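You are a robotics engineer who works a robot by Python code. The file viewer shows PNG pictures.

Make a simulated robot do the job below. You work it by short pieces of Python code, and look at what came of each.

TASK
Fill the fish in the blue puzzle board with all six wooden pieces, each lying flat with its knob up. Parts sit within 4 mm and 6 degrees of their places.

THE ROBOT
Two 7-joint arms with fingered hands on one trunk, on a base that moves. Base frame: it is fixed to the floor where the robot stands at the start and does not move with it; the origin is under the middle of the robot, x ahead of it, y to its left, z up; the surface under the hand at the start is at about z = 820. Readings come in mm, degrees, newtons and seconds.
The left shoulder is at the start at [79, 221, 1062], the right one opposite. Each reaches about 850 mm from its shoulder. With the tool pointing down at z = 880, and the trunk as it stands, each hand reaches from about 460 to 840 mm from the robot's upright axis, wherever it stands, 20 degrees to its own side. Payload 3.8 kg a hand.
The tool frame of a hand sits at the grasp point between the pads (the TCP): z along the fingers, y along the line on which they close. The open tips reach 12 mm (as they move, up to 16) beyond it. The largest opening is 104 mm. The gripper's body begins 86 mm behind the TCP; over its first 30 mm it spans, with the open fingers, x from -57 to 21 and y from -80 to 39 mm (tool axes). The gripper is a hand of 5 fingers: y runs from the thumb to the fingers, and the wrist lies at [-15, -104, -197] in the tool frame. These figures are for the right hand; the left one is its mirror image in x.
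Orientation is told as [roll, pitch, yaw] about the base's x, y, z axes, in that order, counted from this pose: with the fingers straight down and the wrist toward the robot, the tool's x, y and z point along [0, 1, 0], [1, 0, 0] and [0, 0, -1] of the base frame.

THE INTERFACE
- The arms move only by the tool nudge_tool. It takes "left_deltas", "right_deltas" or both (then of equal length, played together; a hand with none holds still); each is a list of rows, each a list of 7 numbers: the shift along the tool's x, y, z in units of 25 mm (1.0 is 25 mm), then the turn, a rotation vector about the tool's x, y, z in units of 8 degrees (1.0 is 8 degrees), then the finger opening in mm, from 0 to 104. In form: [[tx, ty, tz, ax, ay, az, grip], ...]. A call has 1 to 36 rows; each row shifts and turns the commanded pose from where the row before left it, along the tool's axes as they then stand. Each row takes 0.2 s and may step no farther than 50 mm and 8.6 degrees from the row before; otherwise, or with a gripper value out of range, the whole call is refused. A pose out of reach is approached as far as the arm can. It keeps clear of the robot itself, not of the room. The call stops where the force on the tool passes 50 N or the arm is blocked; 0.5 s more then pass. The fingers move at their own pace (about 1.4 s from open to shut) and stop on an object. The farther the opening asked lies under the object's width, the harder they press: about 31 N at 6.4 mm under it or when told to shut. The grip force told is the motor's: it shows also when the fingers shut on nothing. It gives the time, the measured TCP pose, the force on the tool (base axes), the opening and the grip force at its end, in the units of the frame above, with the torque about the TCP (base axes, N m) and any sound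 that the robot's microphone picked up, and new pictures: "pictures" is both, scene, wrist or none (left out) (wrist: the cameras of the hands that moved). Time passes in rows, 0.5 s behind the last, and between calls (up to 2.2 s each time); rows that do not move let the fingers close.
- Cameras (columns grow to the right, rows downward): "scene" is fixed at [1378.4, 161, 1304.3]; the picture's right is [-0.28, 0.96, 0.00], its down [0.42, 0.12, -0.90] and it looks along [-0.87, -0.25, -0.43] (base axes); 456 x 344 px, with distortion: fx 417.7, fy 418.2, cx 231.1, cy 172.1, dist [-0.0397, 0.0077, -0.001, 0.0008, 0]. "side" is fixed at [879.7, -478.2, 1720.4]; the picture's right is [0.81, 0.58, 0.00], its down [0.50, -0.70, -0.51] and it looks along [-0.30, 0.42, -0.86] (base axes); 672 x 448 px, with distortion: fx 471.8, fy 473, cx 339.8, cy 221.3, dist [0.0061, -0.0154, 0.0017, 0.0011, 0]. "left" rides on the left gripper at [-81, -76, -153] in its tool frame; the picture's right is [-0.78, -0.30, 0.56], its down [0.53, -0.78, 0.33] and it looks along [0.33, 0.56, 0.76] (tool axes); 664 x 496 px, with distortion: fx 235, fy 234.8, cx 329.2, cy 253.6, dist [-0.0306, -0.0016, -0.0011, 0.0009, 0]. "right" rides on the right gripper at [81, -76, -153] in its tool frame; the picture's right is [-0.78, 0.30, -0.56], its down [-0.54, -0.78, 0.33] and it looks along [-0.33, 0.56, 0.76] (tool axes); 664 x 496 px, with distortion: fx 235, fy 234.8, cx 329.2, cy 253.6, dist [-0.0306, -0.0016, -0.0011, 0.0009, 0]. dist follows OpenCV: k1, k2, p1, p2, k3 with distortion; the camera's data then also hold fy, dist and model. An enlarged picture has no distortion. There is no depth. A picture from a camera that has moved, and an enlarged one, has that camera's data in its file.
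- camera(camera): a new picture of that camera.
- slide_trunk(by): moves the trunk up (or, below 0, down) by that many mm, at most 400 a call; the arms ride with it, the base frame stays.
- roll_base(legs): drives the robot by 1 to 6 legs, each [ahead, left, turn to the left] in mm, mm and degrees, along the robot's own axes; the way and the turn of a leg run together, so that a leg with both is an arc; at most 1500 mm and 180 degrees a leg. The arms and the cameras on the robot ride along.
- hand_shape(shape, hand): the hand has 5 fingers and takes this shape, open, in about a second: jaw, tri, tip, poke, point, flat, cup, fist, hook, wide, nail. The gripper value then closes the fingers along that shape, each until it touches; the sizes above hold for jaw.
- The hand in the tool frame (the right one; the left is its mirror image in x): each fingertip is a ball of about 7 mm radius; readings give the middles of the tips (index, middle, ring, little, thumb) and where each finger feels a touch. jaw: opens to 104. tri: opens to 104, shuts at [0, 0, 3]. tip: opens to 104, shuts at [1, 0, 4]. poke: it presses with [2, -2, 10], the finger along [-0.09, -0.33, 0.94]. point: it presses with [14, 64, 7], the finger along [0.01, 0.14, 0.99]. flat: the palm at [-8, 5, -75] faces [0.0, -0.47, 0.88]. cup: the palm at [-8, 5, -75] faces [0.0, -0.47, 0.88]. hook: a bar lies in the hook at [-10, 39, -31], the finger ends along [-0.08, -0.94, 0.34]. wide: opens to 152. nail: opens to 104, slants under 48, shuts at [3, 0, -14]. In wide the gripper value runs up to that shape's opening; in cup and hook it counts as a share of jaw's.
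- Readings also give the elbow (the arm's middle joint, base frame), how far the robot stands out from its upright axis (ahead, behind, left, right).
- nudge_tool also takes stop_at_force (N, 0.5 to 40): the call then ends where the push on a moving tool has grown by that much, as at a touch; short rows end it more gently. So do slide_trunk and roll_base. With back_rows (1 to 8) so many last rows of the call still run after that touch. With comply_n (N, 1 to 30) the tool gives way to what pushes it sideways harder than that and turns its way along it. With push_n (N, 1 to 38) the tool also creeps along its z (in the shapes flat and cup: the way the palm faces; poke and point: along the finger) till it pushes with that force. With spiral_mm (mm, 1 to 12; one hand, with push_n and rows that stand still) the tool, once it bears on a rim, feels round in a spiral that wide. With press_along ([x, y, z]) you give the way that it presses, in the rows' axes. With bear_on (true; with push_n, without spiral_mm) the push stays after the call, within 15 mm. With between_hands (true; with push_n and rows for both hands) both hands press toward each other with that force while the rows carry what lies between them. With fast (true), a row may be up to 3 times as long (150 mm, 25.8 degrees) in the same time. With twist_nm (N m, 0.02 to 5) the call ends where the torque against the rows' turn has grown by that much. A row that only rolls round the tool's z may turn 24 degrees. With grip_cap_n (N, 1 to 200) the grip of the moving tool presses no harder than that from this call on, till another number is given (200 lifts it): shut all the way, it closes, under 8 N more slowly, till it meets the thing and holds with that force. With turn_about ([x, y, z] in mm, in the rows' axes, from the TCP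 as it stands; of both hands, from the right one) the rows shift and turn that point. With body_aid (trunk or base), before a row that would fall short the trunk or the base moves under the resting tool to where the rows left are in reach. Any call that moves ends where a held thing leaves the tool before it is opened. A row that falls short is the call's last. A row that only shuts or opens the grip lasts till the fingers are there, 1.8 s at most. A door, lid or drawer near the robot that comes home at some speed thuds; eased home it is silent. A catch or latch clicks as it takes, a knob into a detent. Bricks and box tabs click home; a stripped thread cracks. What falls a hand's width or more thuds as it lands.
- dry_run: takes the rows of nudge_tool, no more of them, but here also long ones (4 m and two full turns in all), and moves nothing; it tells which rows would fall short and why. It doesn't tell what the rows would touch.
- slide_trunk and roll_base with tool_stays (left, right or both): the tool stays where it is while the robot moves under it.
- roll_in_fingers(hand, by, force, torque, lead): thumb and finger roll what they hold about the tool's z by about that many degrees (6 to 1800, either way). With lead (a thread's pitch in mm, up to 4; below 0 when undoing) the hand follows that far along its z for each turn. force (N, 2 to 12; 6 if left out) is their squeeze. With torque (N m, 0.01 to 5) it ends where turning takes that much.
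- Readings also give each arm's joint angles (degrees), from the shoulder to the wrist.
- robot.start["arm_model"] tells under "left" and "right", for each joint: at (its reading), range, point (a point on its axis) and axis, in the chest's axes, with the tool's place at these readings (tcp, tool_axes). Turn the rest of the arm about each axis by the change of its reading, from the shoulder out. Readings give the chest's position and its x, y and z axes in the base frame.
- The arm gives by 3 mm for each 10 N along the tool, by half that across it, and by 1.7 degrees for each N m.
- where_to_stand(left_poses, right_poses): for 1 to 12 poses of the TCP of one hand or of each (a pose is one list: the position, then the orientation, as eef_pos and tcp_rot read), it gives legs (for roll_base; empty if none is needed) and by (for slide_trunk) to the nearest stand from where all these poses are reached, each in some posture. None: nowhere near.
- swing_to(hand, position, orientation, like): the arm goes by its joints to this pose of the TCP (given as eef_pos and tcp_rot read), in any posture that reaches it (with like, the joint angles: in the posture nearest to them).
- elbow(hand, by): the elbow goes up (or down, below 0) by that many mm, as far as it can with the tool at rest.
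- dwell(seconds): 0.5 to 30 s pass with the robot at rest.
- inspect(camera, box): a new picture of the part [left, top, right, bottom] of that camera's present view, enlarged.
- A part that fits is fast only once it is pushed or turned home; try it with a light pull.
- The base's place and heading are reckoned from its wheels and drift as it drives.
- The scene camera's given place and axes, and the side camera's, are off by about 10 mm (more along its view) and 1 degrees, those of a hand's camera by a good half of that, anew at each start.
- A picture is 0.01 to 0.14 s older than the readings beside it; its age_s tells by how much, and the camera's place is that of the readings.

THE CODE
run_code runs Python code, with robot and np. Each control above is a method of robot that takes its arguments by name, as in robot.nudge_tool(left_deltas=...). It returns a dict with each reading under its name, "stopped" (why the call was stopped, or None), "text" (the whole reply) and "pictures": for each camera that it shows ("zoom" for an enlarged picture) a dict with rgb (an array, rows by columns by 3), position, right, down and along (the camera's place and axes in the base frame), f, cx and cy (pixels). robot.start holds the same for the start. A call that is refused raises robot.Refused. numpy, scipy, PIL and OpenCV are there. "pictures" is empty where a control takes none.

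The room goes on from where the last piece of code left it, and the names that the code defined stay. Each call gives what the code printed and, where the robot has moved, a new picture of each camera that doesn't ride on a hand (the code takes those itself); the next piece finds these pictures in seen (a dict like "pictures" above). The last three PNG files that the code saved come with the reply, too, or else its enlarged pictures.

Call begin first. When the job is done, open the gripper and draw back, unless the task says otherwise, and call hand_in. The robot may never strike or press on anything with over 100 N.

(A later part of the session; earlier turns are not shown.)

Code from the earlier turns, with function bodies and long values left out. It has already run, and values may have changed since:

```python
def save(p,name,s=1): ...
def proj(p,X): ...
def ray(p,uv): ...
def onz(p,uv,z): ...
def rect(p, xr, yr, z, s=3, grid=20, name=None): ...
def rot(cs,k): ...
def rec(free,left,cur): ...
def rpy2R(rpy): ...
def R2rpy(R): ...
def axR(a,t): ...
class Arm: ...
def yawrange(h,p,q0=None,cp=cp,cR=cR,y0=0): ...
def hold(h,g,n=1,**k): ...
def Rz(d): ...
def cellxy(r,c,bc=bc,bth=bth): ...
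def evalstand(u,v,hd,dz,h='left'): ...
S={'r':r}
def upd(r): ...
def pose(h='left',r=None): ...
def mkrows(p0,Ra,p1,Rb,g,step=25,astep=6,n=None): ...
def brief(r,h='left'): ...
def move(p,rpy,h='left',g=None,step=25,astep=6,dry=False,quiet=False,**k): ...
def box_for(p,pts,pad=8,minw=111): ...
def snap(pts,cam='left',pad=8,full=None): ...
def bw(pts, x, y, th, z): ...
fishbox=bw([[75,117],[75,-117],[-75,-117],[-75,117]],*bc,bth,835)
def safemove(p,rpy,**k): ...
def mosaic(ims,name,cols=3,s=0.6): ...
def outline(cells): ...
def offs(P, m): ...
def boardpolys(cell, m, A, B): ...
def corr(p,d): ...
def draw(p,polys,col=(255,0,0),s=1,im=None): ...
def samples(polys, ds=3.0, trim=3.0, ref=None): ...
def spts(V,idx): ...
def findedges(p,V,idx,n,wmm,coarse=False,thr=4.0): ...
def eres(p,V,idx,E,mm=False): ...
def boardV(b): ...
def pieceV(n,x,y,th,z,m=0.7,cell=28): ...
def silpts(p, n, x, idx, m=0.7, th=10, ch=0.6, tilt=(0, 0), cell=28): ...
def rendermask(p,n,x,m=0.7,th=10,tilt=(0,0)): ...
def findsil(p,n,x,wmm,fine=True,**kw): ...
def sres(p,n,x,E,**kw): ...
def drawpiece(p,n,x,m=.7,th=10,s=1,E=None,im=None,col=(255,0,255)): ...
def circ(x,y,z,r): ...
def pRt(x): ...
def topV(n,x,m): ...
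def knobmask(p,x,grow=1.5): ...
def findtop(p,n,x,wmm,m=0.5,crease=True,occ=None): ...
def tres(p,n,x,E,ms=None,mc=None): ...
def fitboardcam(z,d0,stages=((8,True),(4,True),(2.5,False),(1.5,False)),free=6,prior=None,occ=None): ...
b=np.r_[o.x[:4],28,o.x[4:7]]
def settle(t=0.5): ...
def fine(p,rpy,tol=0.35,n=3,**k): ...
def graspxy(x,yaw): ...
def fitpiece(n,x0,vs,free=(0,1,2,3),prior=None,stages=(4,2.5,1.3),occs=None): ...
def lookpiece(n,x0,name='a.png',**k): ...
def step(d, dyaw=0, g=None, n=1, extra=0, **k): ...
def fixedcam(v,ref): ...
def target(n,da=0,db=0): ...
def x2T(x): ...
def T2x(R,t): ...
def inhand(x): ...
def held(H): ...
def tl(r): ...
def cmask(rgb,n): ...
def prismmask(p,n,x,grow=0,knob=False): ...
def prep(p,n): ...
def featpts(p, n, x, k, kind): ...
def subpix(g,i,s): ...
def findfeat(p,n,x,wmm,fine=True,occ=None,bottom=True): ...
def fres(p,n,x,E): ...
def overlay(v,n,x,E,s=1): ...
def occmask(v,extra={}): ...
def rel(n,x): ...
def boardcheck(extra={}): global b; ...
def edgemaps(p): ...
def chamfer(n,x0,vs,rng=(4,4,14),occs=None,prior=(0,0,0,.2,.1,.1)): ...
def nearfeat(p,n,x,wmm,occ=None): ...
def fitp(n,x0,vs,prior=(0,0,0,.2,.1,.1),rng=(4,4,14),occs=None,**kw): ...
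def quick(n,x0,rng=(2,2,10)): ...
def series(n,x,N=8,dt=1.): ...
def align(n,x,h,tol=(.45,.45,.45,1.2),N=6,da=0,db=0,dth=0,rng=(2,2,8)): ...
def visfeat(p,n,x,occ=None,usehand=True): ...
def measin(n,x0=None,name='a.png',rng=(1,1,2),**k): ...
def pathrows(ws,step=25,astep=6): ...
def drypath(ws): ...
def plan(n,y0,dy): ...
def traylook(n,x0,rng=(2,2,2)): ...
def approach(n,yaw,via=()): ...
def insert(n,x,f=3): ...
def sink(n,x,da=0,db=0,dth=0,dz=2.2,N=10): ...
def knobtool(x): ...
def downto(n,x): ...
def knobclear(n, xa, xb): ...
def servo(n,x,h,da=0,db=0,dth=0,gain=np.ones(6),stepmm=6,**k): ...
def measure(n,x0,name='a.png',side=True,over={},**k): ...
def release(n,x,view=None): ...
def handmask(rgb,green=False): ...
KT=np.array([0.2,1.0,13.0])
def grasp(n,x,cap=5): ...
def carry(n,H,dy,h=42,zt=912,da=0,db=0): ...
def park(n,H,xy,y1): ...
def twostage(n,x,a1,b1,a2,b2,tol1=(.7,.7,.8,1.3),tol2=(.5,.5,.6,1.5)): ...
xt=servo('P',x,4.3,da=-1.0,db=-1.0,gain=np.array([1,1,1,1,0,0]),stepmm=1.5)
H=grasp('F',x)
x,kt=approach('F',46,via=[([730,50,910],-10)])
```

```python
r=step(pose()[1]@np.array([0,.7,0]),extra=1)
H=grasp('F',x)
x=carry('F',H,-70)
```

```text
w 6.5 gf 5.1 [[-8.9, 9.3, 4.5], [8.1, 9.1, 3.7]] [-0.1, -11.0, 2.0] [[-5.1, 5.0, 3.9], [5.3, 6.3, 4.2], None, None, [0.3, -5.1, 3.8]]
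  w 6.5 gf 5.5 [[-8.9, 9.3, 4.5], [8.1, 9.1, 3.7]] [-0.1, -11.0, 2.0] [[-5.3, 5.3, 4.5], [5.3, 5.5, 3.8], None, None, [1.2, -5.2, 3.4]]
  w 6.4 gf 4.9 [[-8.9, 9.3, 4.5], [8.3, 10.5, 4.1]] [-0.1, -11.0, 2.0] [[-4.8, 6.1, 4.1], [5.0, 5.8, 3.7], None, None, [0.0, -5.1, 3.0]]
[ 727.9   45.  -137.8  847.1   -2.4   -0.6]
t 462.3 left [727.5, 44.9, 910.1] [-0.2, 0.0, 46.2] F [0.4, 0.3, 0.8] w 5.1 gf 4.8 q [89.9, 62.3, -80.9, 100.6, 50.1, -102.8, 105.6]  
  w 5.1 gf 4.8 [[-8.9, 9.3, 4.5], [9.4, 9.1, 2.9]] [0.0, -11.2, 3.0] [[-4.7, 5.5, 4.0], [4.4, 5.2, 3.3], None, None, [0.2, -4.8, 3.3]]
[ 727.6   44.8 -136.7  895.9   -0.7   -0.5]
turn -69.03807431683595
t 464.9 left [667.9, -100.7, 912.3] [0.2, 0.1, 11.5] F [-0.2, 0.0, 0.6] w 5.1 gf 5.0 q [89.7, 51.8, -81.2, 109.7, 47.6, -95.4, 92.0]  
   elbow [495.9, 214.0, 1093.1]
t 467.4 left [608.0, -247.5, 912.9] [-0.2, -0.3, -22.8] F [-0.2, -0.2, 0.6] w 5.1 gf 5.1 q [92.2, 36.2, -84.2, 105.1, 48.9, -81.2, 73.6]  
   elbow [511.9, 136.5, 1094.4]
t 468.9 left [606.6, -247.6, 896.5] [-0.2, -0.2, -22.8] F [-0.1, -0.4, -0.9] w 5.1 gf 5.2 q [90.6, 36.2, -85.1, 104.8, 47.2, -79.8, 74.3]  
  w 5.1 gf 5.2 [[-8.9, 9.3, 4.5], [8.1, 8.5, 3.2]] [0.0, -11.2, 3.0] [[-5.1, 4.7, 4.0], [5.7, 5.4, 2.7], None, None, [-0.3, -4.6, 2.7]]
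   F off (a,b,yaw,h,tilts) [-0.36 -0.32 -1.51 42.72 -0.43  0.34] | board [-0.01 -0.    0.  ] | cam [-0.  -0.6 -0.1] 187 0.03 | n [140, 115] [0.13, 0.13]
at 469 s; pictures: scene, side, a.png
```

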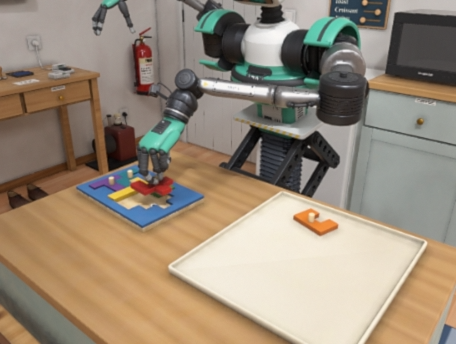

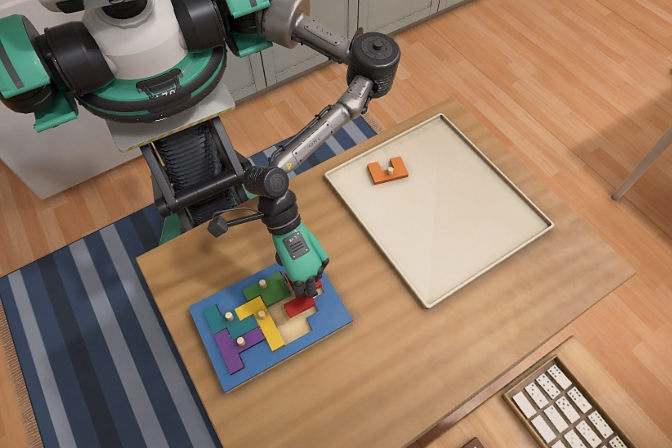

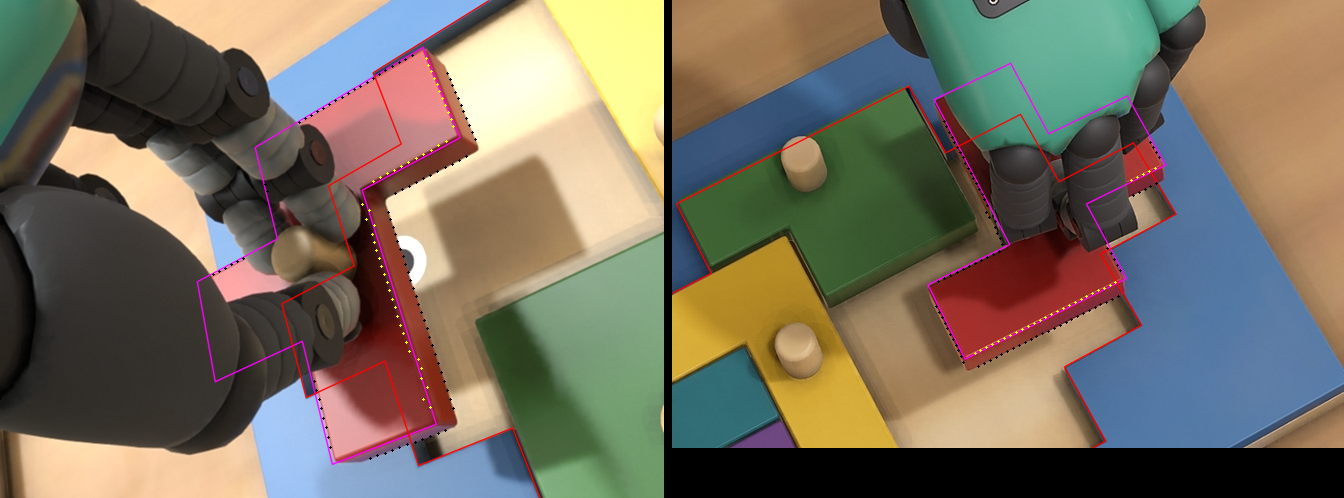

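```python
x,ok=twostage('F',x,0,.4,0,-.3,tol1=(1,1,.8,1.3),tol2=(.45,.55,.6,1.5))
```

```text
t 470.2 left [608.7, -247.0, 871.5] [0.6, 0.0, -21.5] F [-0.4, 0.1, -1.1] w 4.4 gf 5.3 q [88.4, 35.3, -86.5, 103.7, 44.2, -79.6, 76.3]  
   F off (a,b,yaw,h,tilts) [ 0.09  0.87 -0.42 18.15  0.5  -0.72] | board [-0.01 -0.02  0.  ] | cam [-0.8 -0.7 -0.8] 184 0.05 | n [139, 114] [0.11, 0.12]
True
t 470.9 left [608.5, -247.0, 866.9] [0.6, 0.0, -21.5] F [0.5, -0.6, 0.1] w 4.4 gf 5.1 q [88.0, 35.1, -86.7, 103.4, 43.8, -79.2, 76.5]  
[0.07, 0.21, -0.17]
   F off (a,b,yaw,h,tilts) [ 0.4   0.76 -0.44 13.7   0.68 -0.92] | board [ 0.01 -0.   -0.01] | cam [-0.6  0.8 -0. ] 183 0.07 | n [140, 114] [0.13, 0.11]
t 471.7 left [608.1, -246.6, 866.3] [0.5, 0.1, -20.8] F [-0.2, -0.2, -0.8] w 4.4 gf 5.0 q [87.9, 34.9, -86.7, 103.4, 43.6, -79.7, 77.0]  
   F off (a,b,yaw,h,tilts) [-0.32 -0.04  0.01 13.46  0.58 -0.77] | board [ 0. -0.  0.] | cam [ 0.1 -1.1 -0.5] 183 0.06 | n [138, 114] [0.12, 0.12]
True
t 472.4 left [606.3, -248.0, 863.5] [0.5, 0.1, -20.8] F [0.5, -0.6, -0.3] w 4.4 gf 5.1 q [87.6, 34.8, -86.8, 103.2, 43.3, -79.4, 77.1]  
      F [0.27, 0.04, -0.11] T [-0.03, 0.02, 0.0]
   F off (a,b,yaw,h,tilts) [ 0.09 -0.52  0.3  10.76  0.78 -0.08] | board [-0. -0.  0.] | cam [-0.6 -1.2 -0.5] 196 0.09 | n [82, 51] [0.12, 0.05]
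t 473.2 left [607.4, -246.8, 859.9] [0.5, 0.1, -20.8] F [-0.5, 0.3, -0.4] w 4.4 gf 4.9 q [87.2, 34.9, -87.0, 103.2, 42.9, -79.1, 77.3]  
      F [-0.53, -0.2, -0.55] T [0.01, 0.01, 0.01]
   F off (a,b,yaw,h,tilts) [-0.44 -0.01  0.31  6.77  0.82 -0.2 ] | board [ 0.    0.01 -0.01] | cam [ 0.3 -0.1  0.4] 175 0.04 | n [83, 51] [0.12, 0.06]
t 473.9 left [608.0, -246.7, 857.9] [0.5, 0.1, -20.8] F [0.7, 0.1, -0.8] w 4.4 gf 5.1 q [87.0, 34.8, -87.1, 103.0, 42.6, -78.9, 77.3]  
      F [0.61, -0.46, -0.47] T [-0.03, 0.01, 0.01]
   F off (a,b,yaw,h,tilts) [-0.03  0.18  0.2   4.1   0.4  -0.19] | board [-0. -0.  0.] | cam [-0.   0.1 -0.5] 174 0.05 | n [84, 51] [0.09, 0.08]
True
  w 4.4 gf 5.1 [[-8.9, 9.3, 4.5], [8.3, 9.9, 3.1]] [0.3, -9.4, 3.1] [[-4.8, 5.6, 3.8], [5.0, 5.8, 3.4], None, None, [0.0, -5.3, 2.8]]
at 474 s; pictures: scene, side, a.png
```

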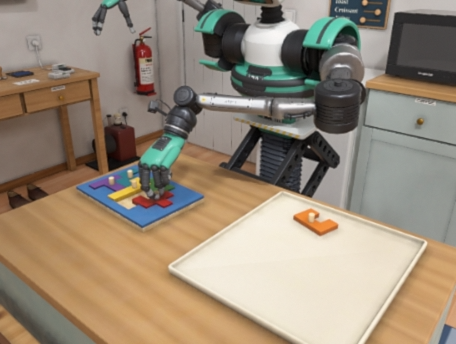

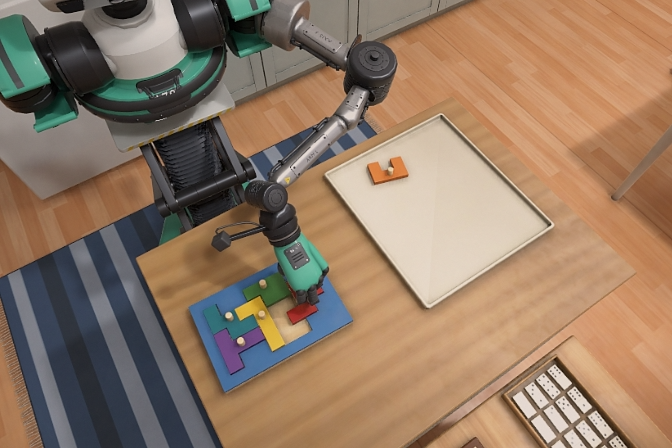

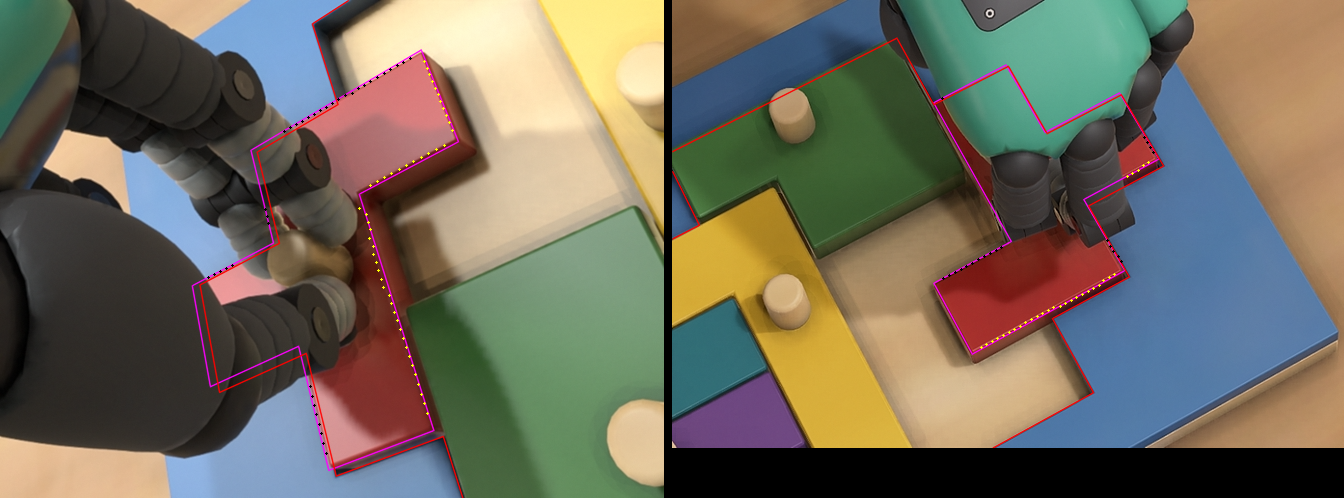

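```python
xt=servo('F',x,4.3,da=-.3,db=.9,gain=np.array([1,1,1,1,0,0]),stepmm=1.5); print(S['r']['left_mean force'])
release('F',xt)
r=move([610,-150,925],[0,0,-26],g=34); settle()
measin('F',name='b.png'); measin('P',name=None); measin('L',name=None)
z,_=snap(fishbox,pad=4); save(z,'a.png',1.5)
for y0 in(20,35,50): print('U',y0,plan('U',y0,-76.5))
```

```text
t 474.8 left [607.3, -246.1, 858.5] [0.5, -0.2, -21.2] F [-0.4, -0.5, -0.1] w 4.4 gf 4.8 q [86.9, 35.1, -87.0, 103.1, 42.5, -78.4, 77.1]  
[0.06, -0.15, -0.42]
t 478.5 left [608.8, -247.4, 887.4] [0.5, -0.2, -21.2] F [-0.2, 0.5, 0.5] w 19.9 gf 0.1 q [89.9, 35.3, -85.8, 104.1, 45.9, -80.7, 76.1]  
t 480.0 left [608.6, -150.8, 925.2] [-0.1, -0.2, -25.8] F [0.3, -0.4, -0.3] w 31.0 gf 0.0 q [91.7, 56.2, -82.2, 119.8, 53.0, -76.8, 66.4]  
   F off (a,b,yaw,h,tilts) [-0.08 -0.49 -0.05  3.73 -0.03  0.57] | board [-0.01  0.    0.  ] | cam [0.  0.1 1.1] 207 0.05 | n [135, 101] [0.12, 0.13]
   P off (a,b,yaw,h,tilts) [-0.98 -0.66 -0.01  3.25 -0.24 -0.17] | board [ 0. -0.  0.] | cam [0.  0.1 1.1] 207 0.05 | n [97, 116] [0.17, 0.07]
   L off (a,b,yaw,h,tilts) [ 0.17 -1.21  0.56  3.64 -0.41 -0.11] | board [-0.  0. -0.] | cam [0.  0.1 1.1] 207 0.05 | n [144, 150] [0.09, 0.08]
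U 20 every row is in reach
U 35 every row is in reach
U 50 every row is in reach
at 480 s; pictures: scene, side, b.png, a.png
```

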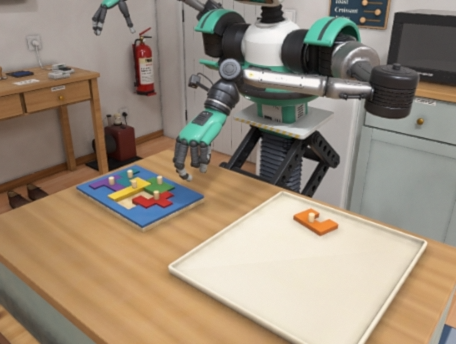

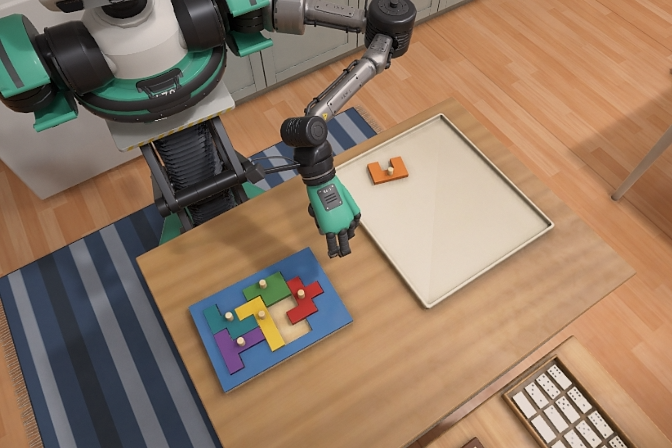

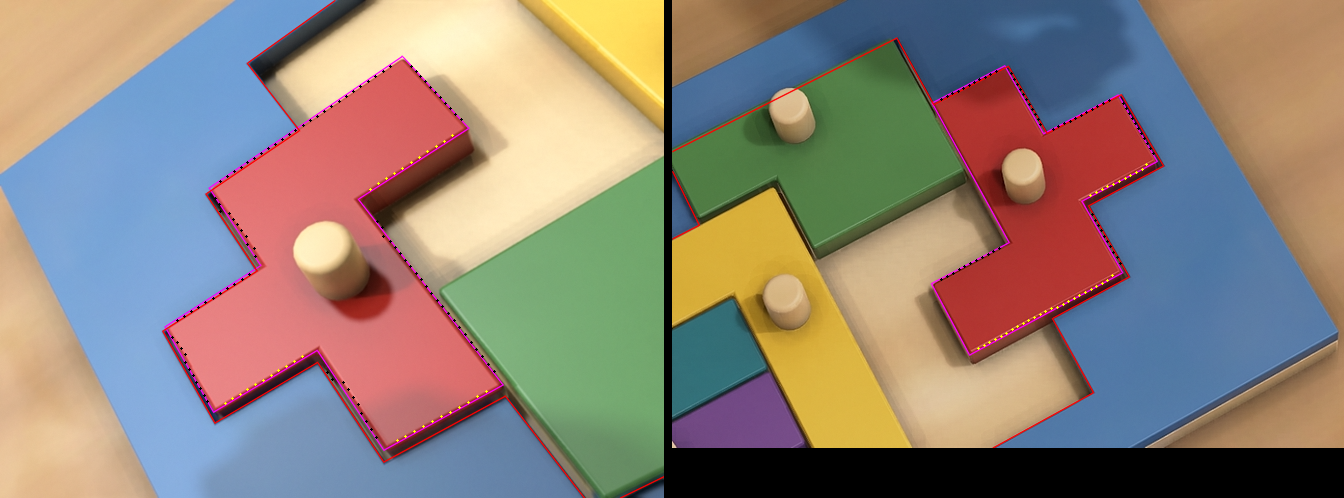

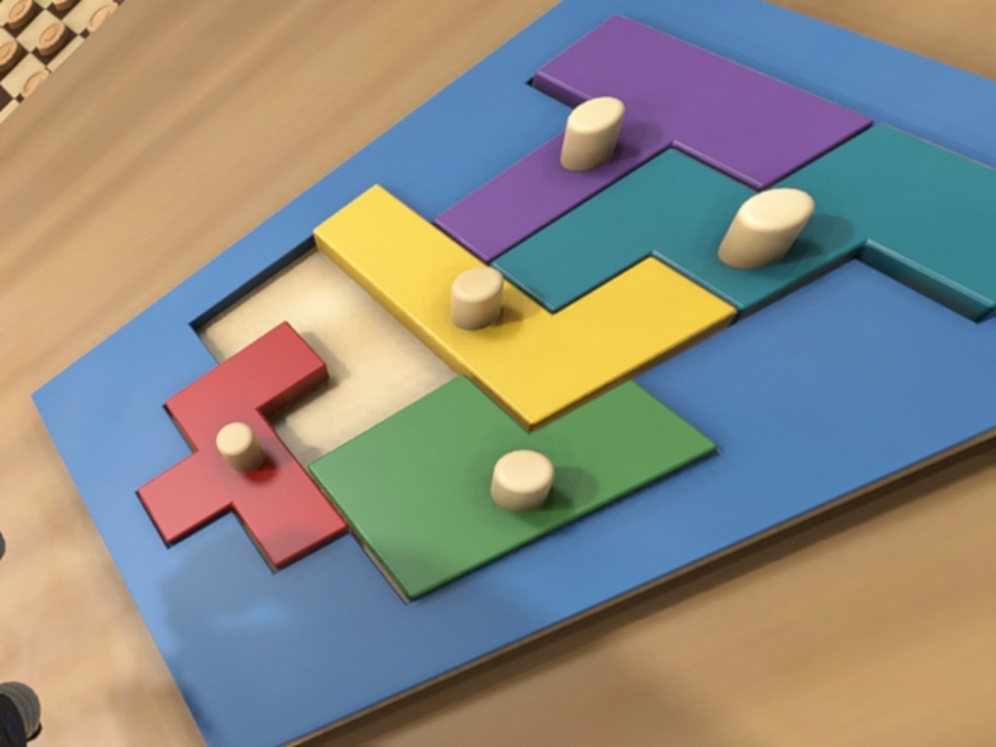

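```python
x,kt=approach('U',46,via=[([620,0,925],10)])
```

```text
t 482.3 left [622.2, 1.0, 924.2] [0.0, 0.1, 9.8] F [0.4, 0.7, 0.8] w 31.0 gf 0.0 q [87.9, 75.4, -78.7, 130.1, 50.7, -91.6, 89.1]  
   elbow [429.3, 316.1, 1103.5]
t 484.1 left [592.2, 108.1, 910.2] [-0.3, -0.1, 45.7] F [0.1, 0.6, 0.5] w 31.0 gf 0.1 q [83.6, 86.1, -77.8, 134.6, 53.5, -105.8, 116.4]  
   elbow [394.0, 352.5, 1114.3]
t 485.1 left [593.9, 107.5, 879.7] [0.5, 0.1, 46.2] F [0.3, 0.7, 0.5] w 31.0 gf 0.2 q [80.1, 84.6, -80.1, 133.1, 50.3, -103.5, 118.7]  
U [592.93 107.77 -39.04 836.06  -0.06  -0.1 ] 109 [0.08] knob base in tool [ 0.44 -0.19 43.45]
t 488.1 left [589.7, 106.5, 850.8] [0.5, 0.0, 46.3] F [-0.3, 0.4, 0.3] w 31.0 gf 0.1 q [76.6, 83.5, -82.2, 132.2, 46.7, -100.9, 121.4]  
U [593.45 107.12 -39.16 837.56   0.01  -0.53] 105 [0.12] knob base in tool [-2.23  3.06 13.02]
at 489 s; pictures: scene, side, a.png
```

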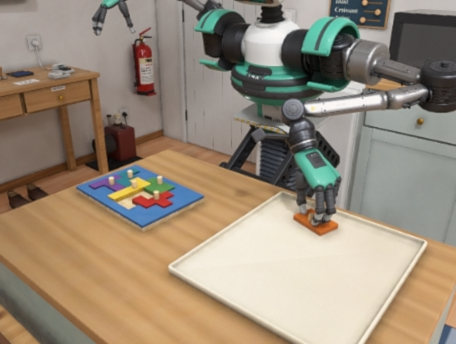

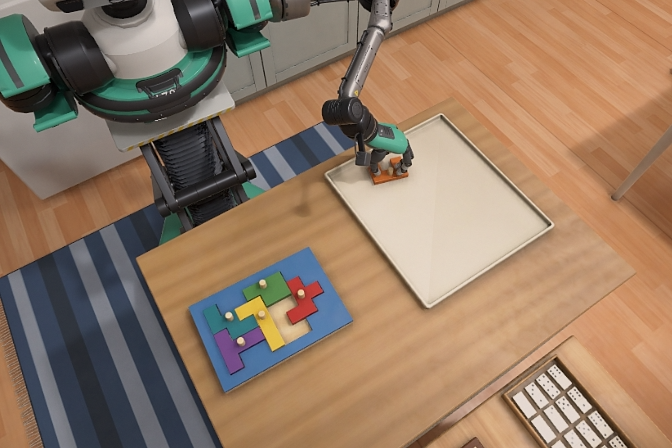

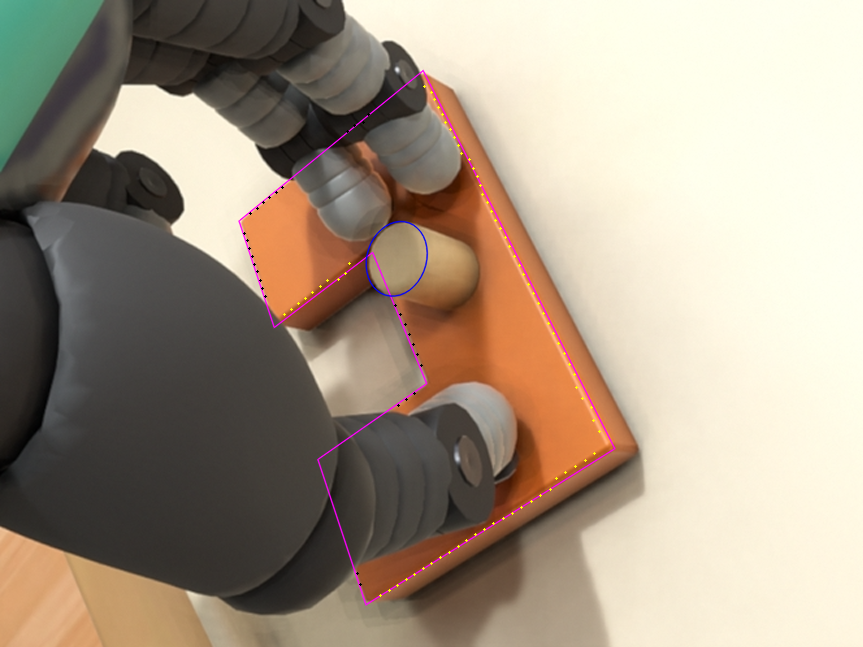

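```python
r=step(pose()[1]@np.array([-2.2,1.8,0]),extra=3)
x,kt=traylook('U',x)
if np.linalg.norm((kt-KT)[:2])>1.0: r=step(pose()[1]@np.r_[(kt-KT)[:2]*.7,0],extra=2)
H=grasp('U',x)
```

```text
U [594.1  107.03 -39.19 838.17   0.03  -0.46] 90 [0.09] knob base in tool [-0.17  1.53 11.52]
  w 4.9 gf 4.8 [[-8.5, 7.5, 4.3], [9.1, 10.2, 4.6]] [-0.4, -11.4, 3.2] [[-5.2, 7.1, 6.2], [4.5, 7.2, 4.4], None, None, [0.2, -6.1, 3.9]]
  w 4.9 gf 4.8 [[-8.5, 7.5, 4.3], [9.1, 10.2, 4.6]] [-0.4, -11.4, 3.2] [[-5.0, 7.0, 6.0], [4.9, 6.9, 4.0], None, None, [0.0, -6.5, 4.0]]
  w 4.9 gf 5.6 [[-8.9, 8.6, 4.0], [9.1, 10.2, 4.6]] [-0.4, -11.4, 3.2] [[-4.0, 5.9, 3.8], [5.3, 6.7, 4.7], None, None, [0.1, -5.0, 2.9]]
[591.3 106.7 -39.1 846.2  -0.3  -0.3]
t 497.1 left [592.3, 105.2, 908.8] [0.4, 0.1, 46.3] F [0.7, 0.7, -0.1] w 4.9 gf 4.7 q [81.4, 84.8, -75.6, 133.8, 53.8, -107.0, 116.5]  
  w 4.9 gf 4.7 [[-8.9, 8.6, 4.0], [9.1, 10.2, 4.6]] [-0.4, -11.4, 3.2] [[-4.0, 6.1, 3.7], [5.5, 6.9, 3.7], None, None, [0.1, -6.0, 3.9]]
[594.2 105.9 -39.2 896.9  -0.5  -1.8]
at 497 s; pictures: scene, side, a.png
```

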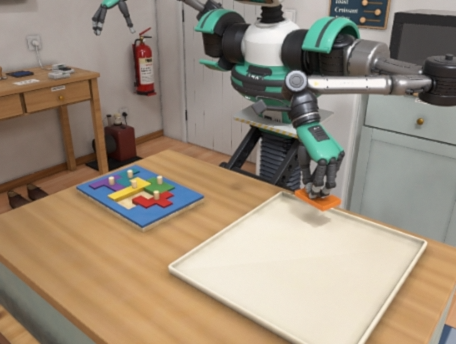

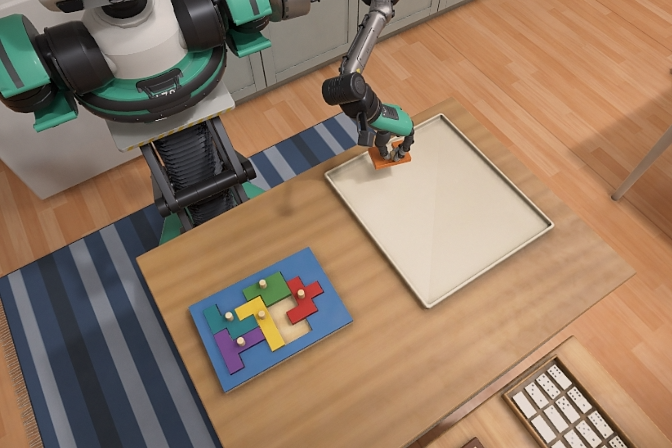

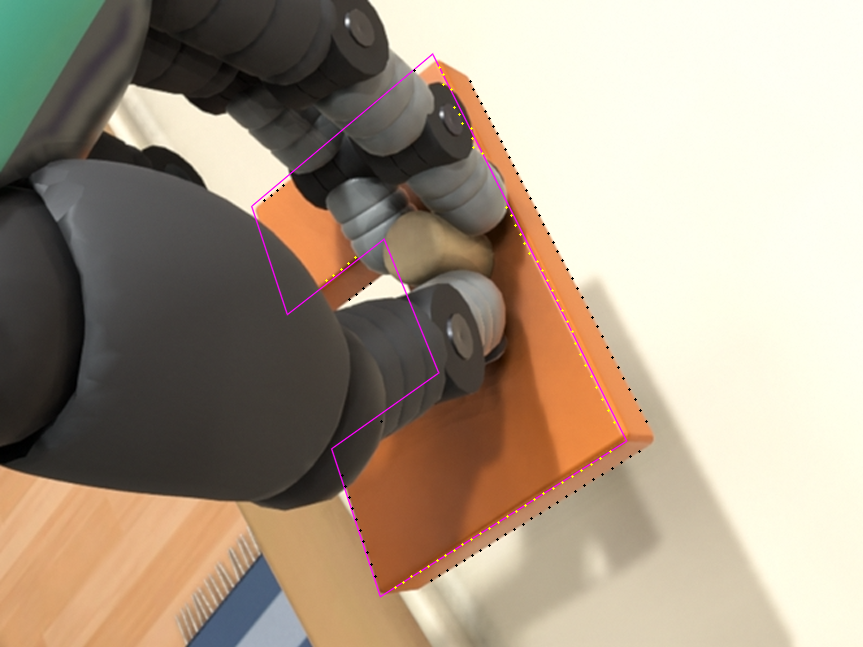

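```python
x=carry('U',H,-76.5)
```

```text
turn -76.54260589958886
t 500.6 left [601.2, -99.9, 912.9] [-0.2, -0.2, 8.1] F [0.5, 0.0, -0.9] w 4.9 gf 5.0 q [84.6, 54.3, -77.1, 123.4, 45.8, -101.2, 96.4]  
   elbow [489.2, 229.5, 1078.4]
t 503.9 left [608.5, -313.1, 911.5] [0.4, 0.0, -30.2] F [0.2, 0.1, -0.7] w 5.4 gf 5.4 q [88.5, 24.7, -79.8, 92.3, 47.1, -78.7, 63.5]  
   elbow [506.5, 81.2, 1073.6]
t 505.3 left [608.4, -313.8, 893.3] [0.3, 0.0, -30.3] F [-0.2, -0.1, -0.4] w 5.4 gf 4.0 q [87.8, 24.8, -81.6, 92.1, 46.1, -76.9, 64.7]  
  w 5.4 gf 4.0 [[-8.9, 8.6, 4.0], [9.1, 10.2, 4.6]] [-0.2, -10.4, 2.7] [[-4.7, 5.6, 4.0], [4.8, 7.0, 4.0], None, None, [-0.4, -4.9, 3.6]]
   U off (a,b,yaw,h,tilts) [ 1.16 -3.65  0.23 41.9  -3.06  1.39] | board [ 0.01 -0.01  0.01] | cam [-0.6 -0.4  0. ] 187 0.05 | n [152, 85] [0.13, 0.12]
at 505 s; pictures: scene, side, a.png
```

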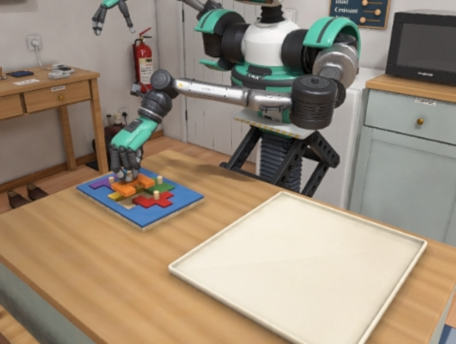

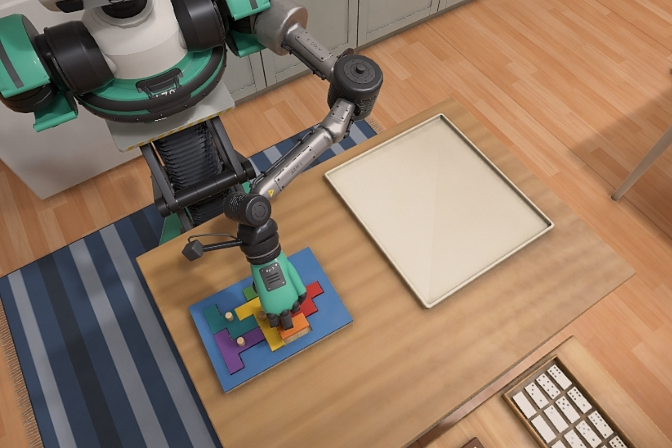

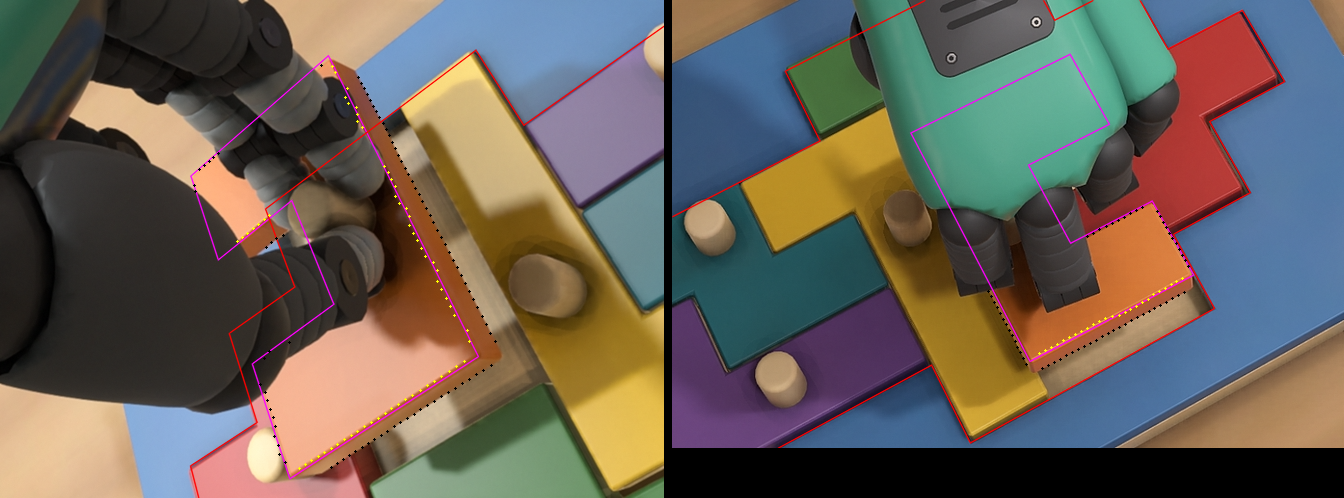

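```python
xt=servo('U',x,38,da=-.1,db=-.5); x=measure('U',xt,rng=(1,1,4))
x,ok=twostage('U',x,-.1,-.5,-.2,-.5,tol1=(.4,.4,.5,1.1),tol2=(.7,.8,.7,1.6))
```

```text
t 506.2 left [608.6, -311.1, 888.0] [3.4, 0.3, -30.5] F [-0.3, 0.5, -0.6] w 5.4 gf 4.7 q [88.4, 23.5, -82.6, 91.1, 45.6, -78.8, 63.5]  
   U off (a,b,yaw,h,tilts) [ 0.43 -0.45 -0.11 38.57 -0.26  0.38] | board [-0.  0.  0.] | cam [ 0.4 -0.7  1.2] 189 0.07 | n [146, 85] [0.11, 0.15]
t 507.5 left [607.8, -310.2, 868.7] [3.9, 0.2, -30.6] F [0.0, 0.7, 0.3] w 5.4 gf 5.3 q [86.6, 23.4, -83.8, 90.8, 43.4, -77.4, 64.4]  
   U off (a,b,yaw,h,tilts) [ 0.18  0.28 -0.3  18.22 -0.49 -0.53] | board [ 0.01  0.01 -0.01] | cam [ 0.5 -0.6 -0.2] 173 0.05 | n [147, 85] [0.16, 0.2]
t 508.3 left [606.9, -310.7, 870.3] [3.8, 0.2, -30.0] F [1.1, 0.7, -0.4] w 5.4 gf 4.9 q [86.6, 23.2, -83.7, 90.8, 43.2, -77.9, 64.9]  
   U off (a,b,yaw,h,tilts) [-0.42 -0.67  0.31 18.73  0.26 -0.47] | board [0. 0. 0.] | cam [ 0.3  0.1 -0.3] 176 0.05 | n [146, 85] [0.13, 0.17]
True
t 509.0 left [607.2, -309.1, 865.9] [3.8, 0.2, -30.0] F [0.5, 0.8, -0.1] w 4.0 gf 5.2 q [86.2, 23.3, -83.9, 90.8, 42.8, -77.5, 65.1]  
[0.29, -0.18, -0.27]
   U off (a,b,yaw,h,tilts) [-1.16  0.32  0.44 13.38  3.76  0.21] | board [ 0.01  0.   -0.01] | cam [ 0.4 -0.3  0.6] 184 0.07 | n [152, 85] [0.22, 0.21]
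at 509 s; pictures: scene, side, a.png
```

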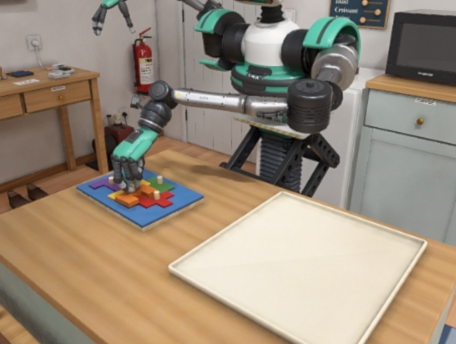

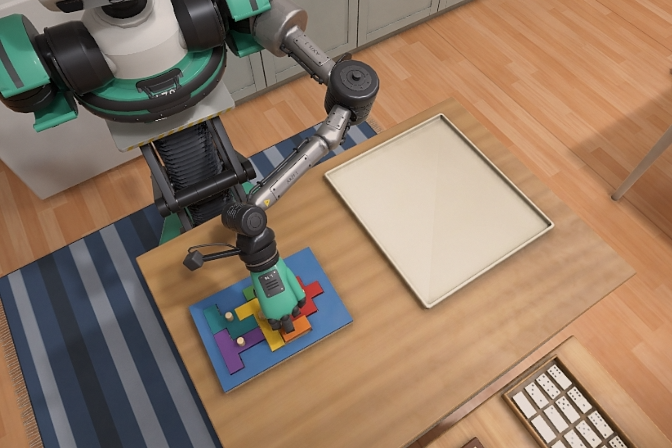

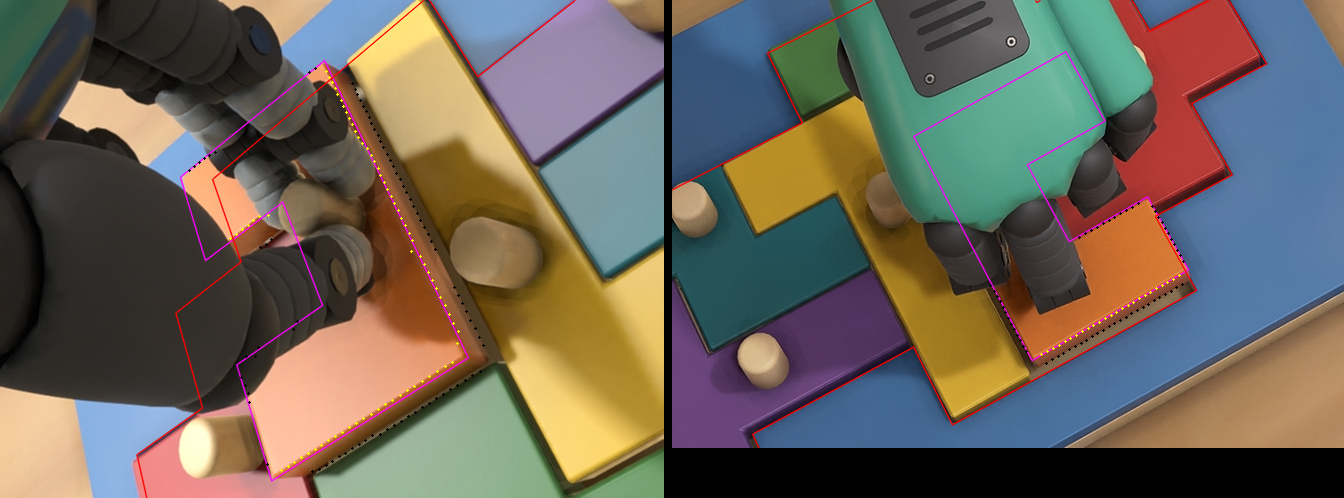

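```python
def bvec(da,db,dz=0): return np.r_[Rz(b[2])[:2,:2]@[da,db],dz]
r=step(bvec(.9,-1.4,.3),n=2,extra=3); print(r['left_mean force'],r['left_ft_torque']); tl(r)
x0=x.copy(); x0[:2]+=bvec(.9,-1.4)[:2]; x0[4:]*=.5
S['nobottom']=True; x=measure('U',x0,rng=(1,1,2),prior=(0,0,0,.2,.08,.08)); S['nobottom']=False
z,_=snap(pieceV('U',*x[:4]),cam='scene',pad=4); save(z,'b.png',2)
```

```text
[0.08, -0.04, -0.12] [0.01, 0.03, -0.02]
  w 4.0 gf 5.0 [[-9.0, 8.8, 5.0], [9.1, 10.2, 4.6]] [-0.2, -10.4, 2.7] [[-4.4, 5.7, 5.0], [5.4, 7.6, 3.6], None, None, [0.2, -5.2, 3.5]]
   U off (a,b,yaw,h,tilts) [ 0.12 -0.84  1.62 13.12  4.65  0.26] | board [-0.   -0.01  0.  ] | cam [ 0.3 -0.4  0.7] 181 0.07 | n [87, 60] [0.06, 0.09]
at 510 s; pictures: scene, side, a.png, b.png
```

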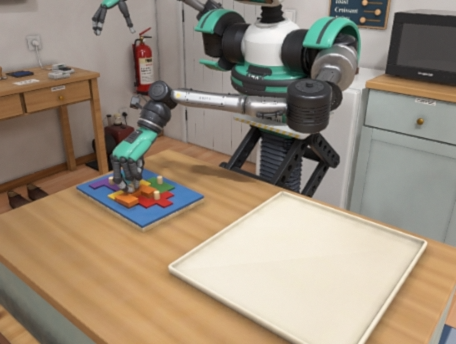

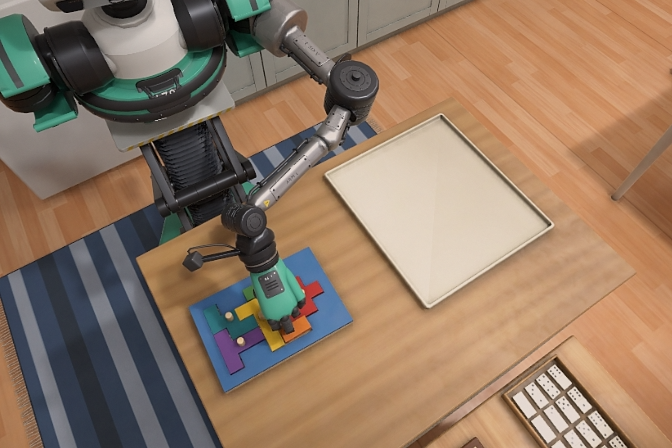

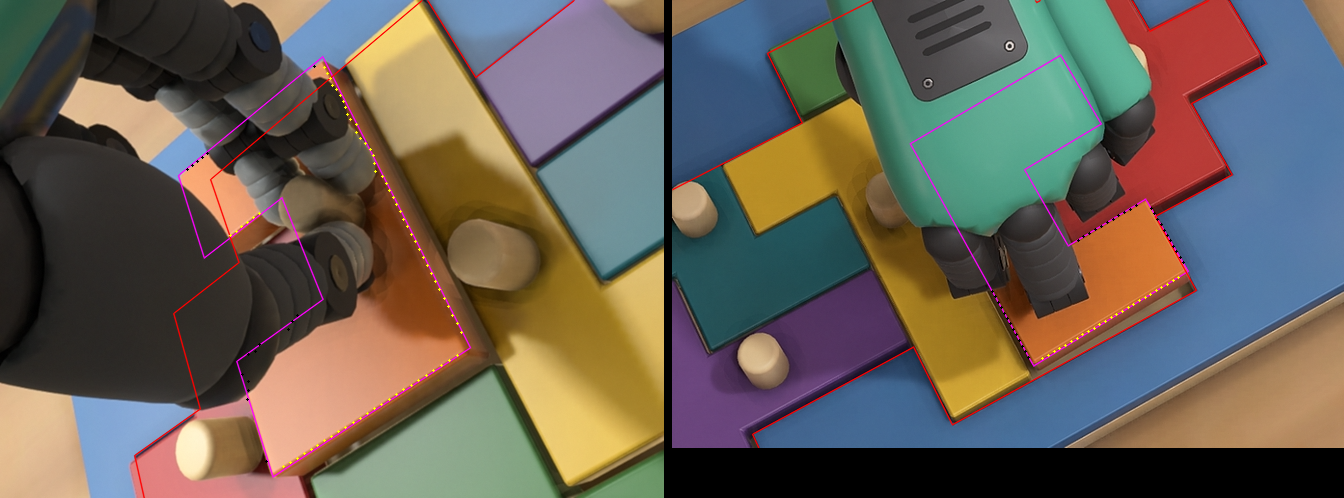

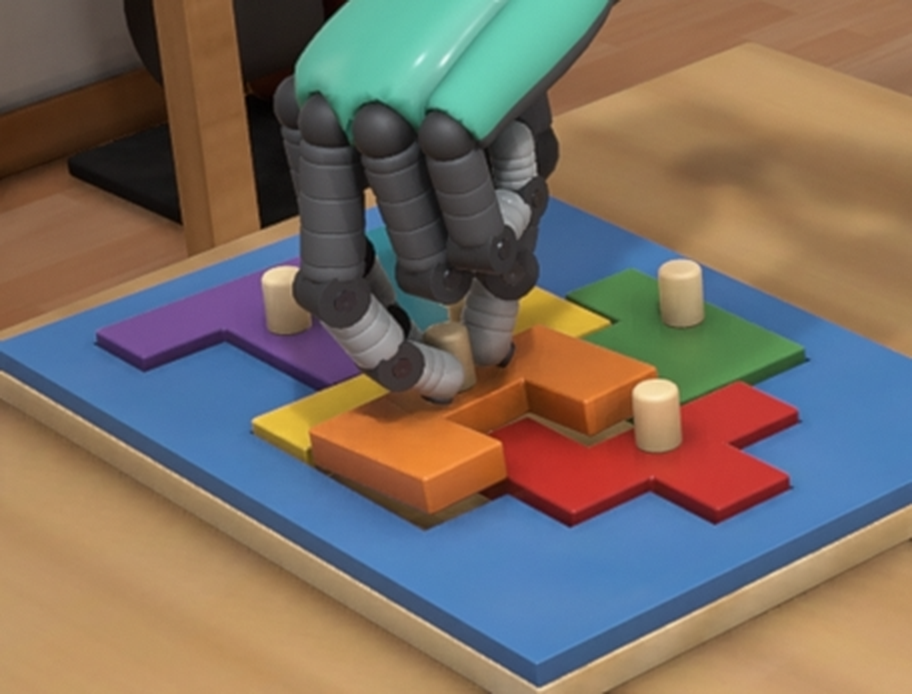

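```python
def m2(n,x0,rng=(1,1,2)):
    S['nobottom']=True
    try: return measure(n,x0,rng=rng,prior=(0,0,0,.2,.08,.08))
    finally: S['nobottom']=False
xt=servo('U',x,13.5,da=.1,db=-1.0,gain=np.array([1,1,1,1,0,0])); print(S['r']['left_mean force']); x=m2('U',xt)
xt=servo('U',x,13.5,da=0,db=-.6,gain=np.array([.7,.7,1,1,1,1])); print(S['r']['left_mean force']); x=m2('U',xt)
```

```text
t 510.8 left [606.8, -312.3, 865.9] [3.9, 0.2, -32.1] F [-0.8, -0.2, -0.9] w 4.0 gf 5.1 q [86.2, 23.3, -83.8, 90.6, 43.3, -76.3, 63.1]  
[-0.09, 0.34, -0.43]
   U off (a,b,yaw,h,tilts) [ 0.07 -2.58  0.93 13.13  7.03 -0.43] | board [-0.01  0.    0.  ] | cam [0.9 0.2 0.5] 183 0.05 | n [87, 60] [0.07, 0.11]
t 512.1 left [607.1, -308.9, 865.5] [-2.2, -3.1, -32.6] F [-0.7, 1.0, -1.5] w 4.0 gf 4.8 q [84.6, 28.6, -83.2, 95.5, 41.8, -69.9, 66.4]  
[-0.56, -0.13, -0.31]
   U off (a,b,yaw,h,tilts) [ 0.67 -0.17  0.62 13.53 -0.92  0.23] | board [0.01 0.01 0.  ] | cam [ 0.5 -1.2 -0.4] 171 0.05 | n [90, 45] [0.05, 0.09]
at 512 s; pictures: scene, side, a.png
```

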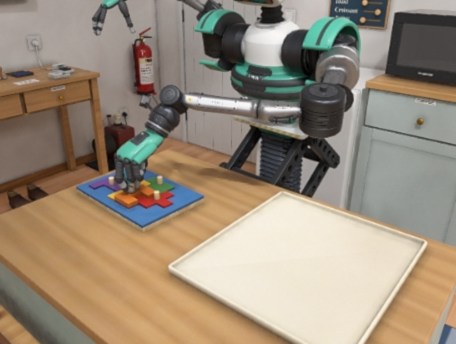

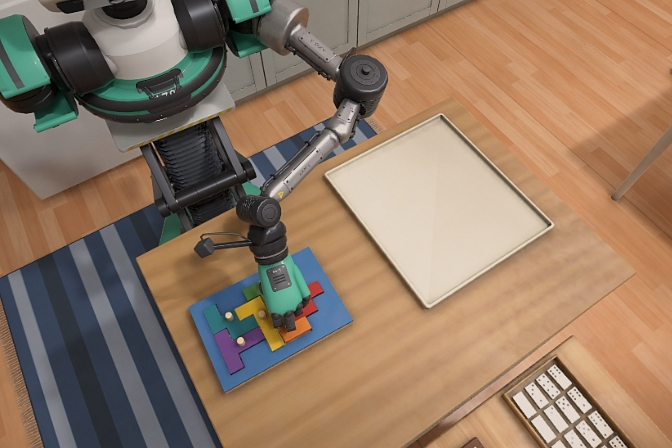

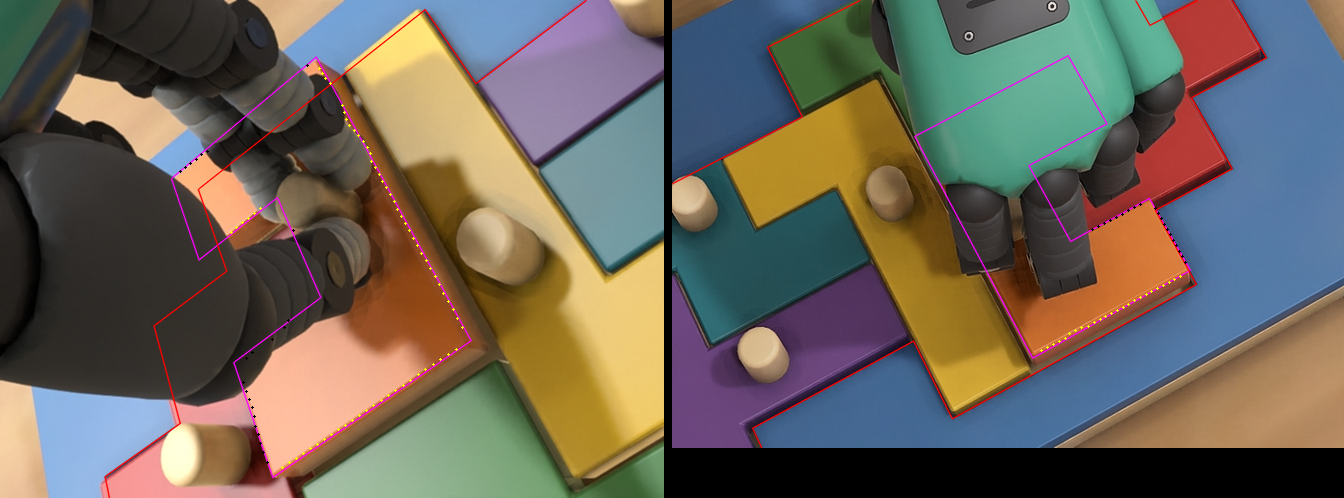

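```python
xt=servo('U',x,13.5,da=-.2,db=-.5,gain=np.array([1,1,1,0,0,0])); x=m2('U',xt)
x,ok=sink('U',x,-.2,-.5,dz=3.2,N=4); print(ok); tl(S['r'])
z,_=snap(pieceV('U',*x[:4]),cam='scene',pad=4); save(z,'b.png',2)
```

```text
t 513.0 left [607.6, -308.2, 865.8] [-2.2, -3.0, -33.1] F [0.0, 0.4, -0.1] w 4.0 gf 5.2 q [84.6, 28.8, -83.2, 95.8, 41.9, -69.7, 65.9]  
   U off (a,b,yaw,h,tilts) [-0.45 -0.22 -0.27 13.48 -1.31  0.38] | board [-0. -0. -0.] | cam [-0.3 -1.6 -0.6] 174 0.04 | n [88, 45] [0.07, 0.05]
t 513.7 left [606.7, -309.1, 863.2] [-1.9, -2.5, -33.2] F [-0.1, 0.5, -0.6] w 5.0 gf 4.5 q [84.6, 28.2, -83.3, 95.2, 42.1, -70.0, 65.7]  
      F [0.19, -0.03, -0.45] T [-0.03, 0.01, -0.04]
   U off (a,b,yaw,h,tilts) [-0.76 -1.85  0.91 10.56  0.24 -0.94] | board [0. 0. 0.] | cam [ 0.5 -0.3 -0.5] 172 0.04 | n [88, 63] [0.15, 0.11]
t 514.4 left [608.6, -308.5, 858.8] [-1.8, -2.7, -33.9] F [0.3, 0.2, 0.0] w 5.0 gf 5.1 q [84.2, 28.6, -83.6, 95.2, 41.7, -69.0, 65.0]  
      F [-0.25, 0.18, -0.04] T [-0.03, 0.01, 0.01]
   U off (a,b,yaw,h,tilts) [-0.01  0.16  0.1   6.32 -2.07 -0.14] | board [-0. -0. -0.] | cam [-0.1 -0.1  0.6] 168 0.04 | n [96, 45] [0.08, 0.08]
t 515.1 left [608.1, -308.3, 857.1] [-0.5, -2.0, -33.9] F [-0.2, -0.1, -0.4] w 5.0 gf 4.5 q [84.5, 27.7, -83.9, 94.2, 42.1, -70.0, 64.3]  
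      F [-0.33, -0.04, -0.51] T [0.02, 0.0, 0.01]
   U off (a,b,yaw,h,tilts) [ 0.01  0.04 -0.14  5.07 -0.51 -0.03] | board [0. 0. 0.] | cam [ 0.3 -0.8 -0.2] 169 0.04 | n [95, 46] [0.05, 0.08]
True
  w 5.0 gf 4.5 [[-8.4, 9.5, 4.2], [9.1, 10.2, 4.6]] [-0.9, -10.6, 2.8] [[-5.2, 6.0, 4.6], [4.6, 7.2, 4.7], None, None, [-0.9, -5.1, 3.7]]
at 515 s; pictures: scene, side, a.png, b.png
```

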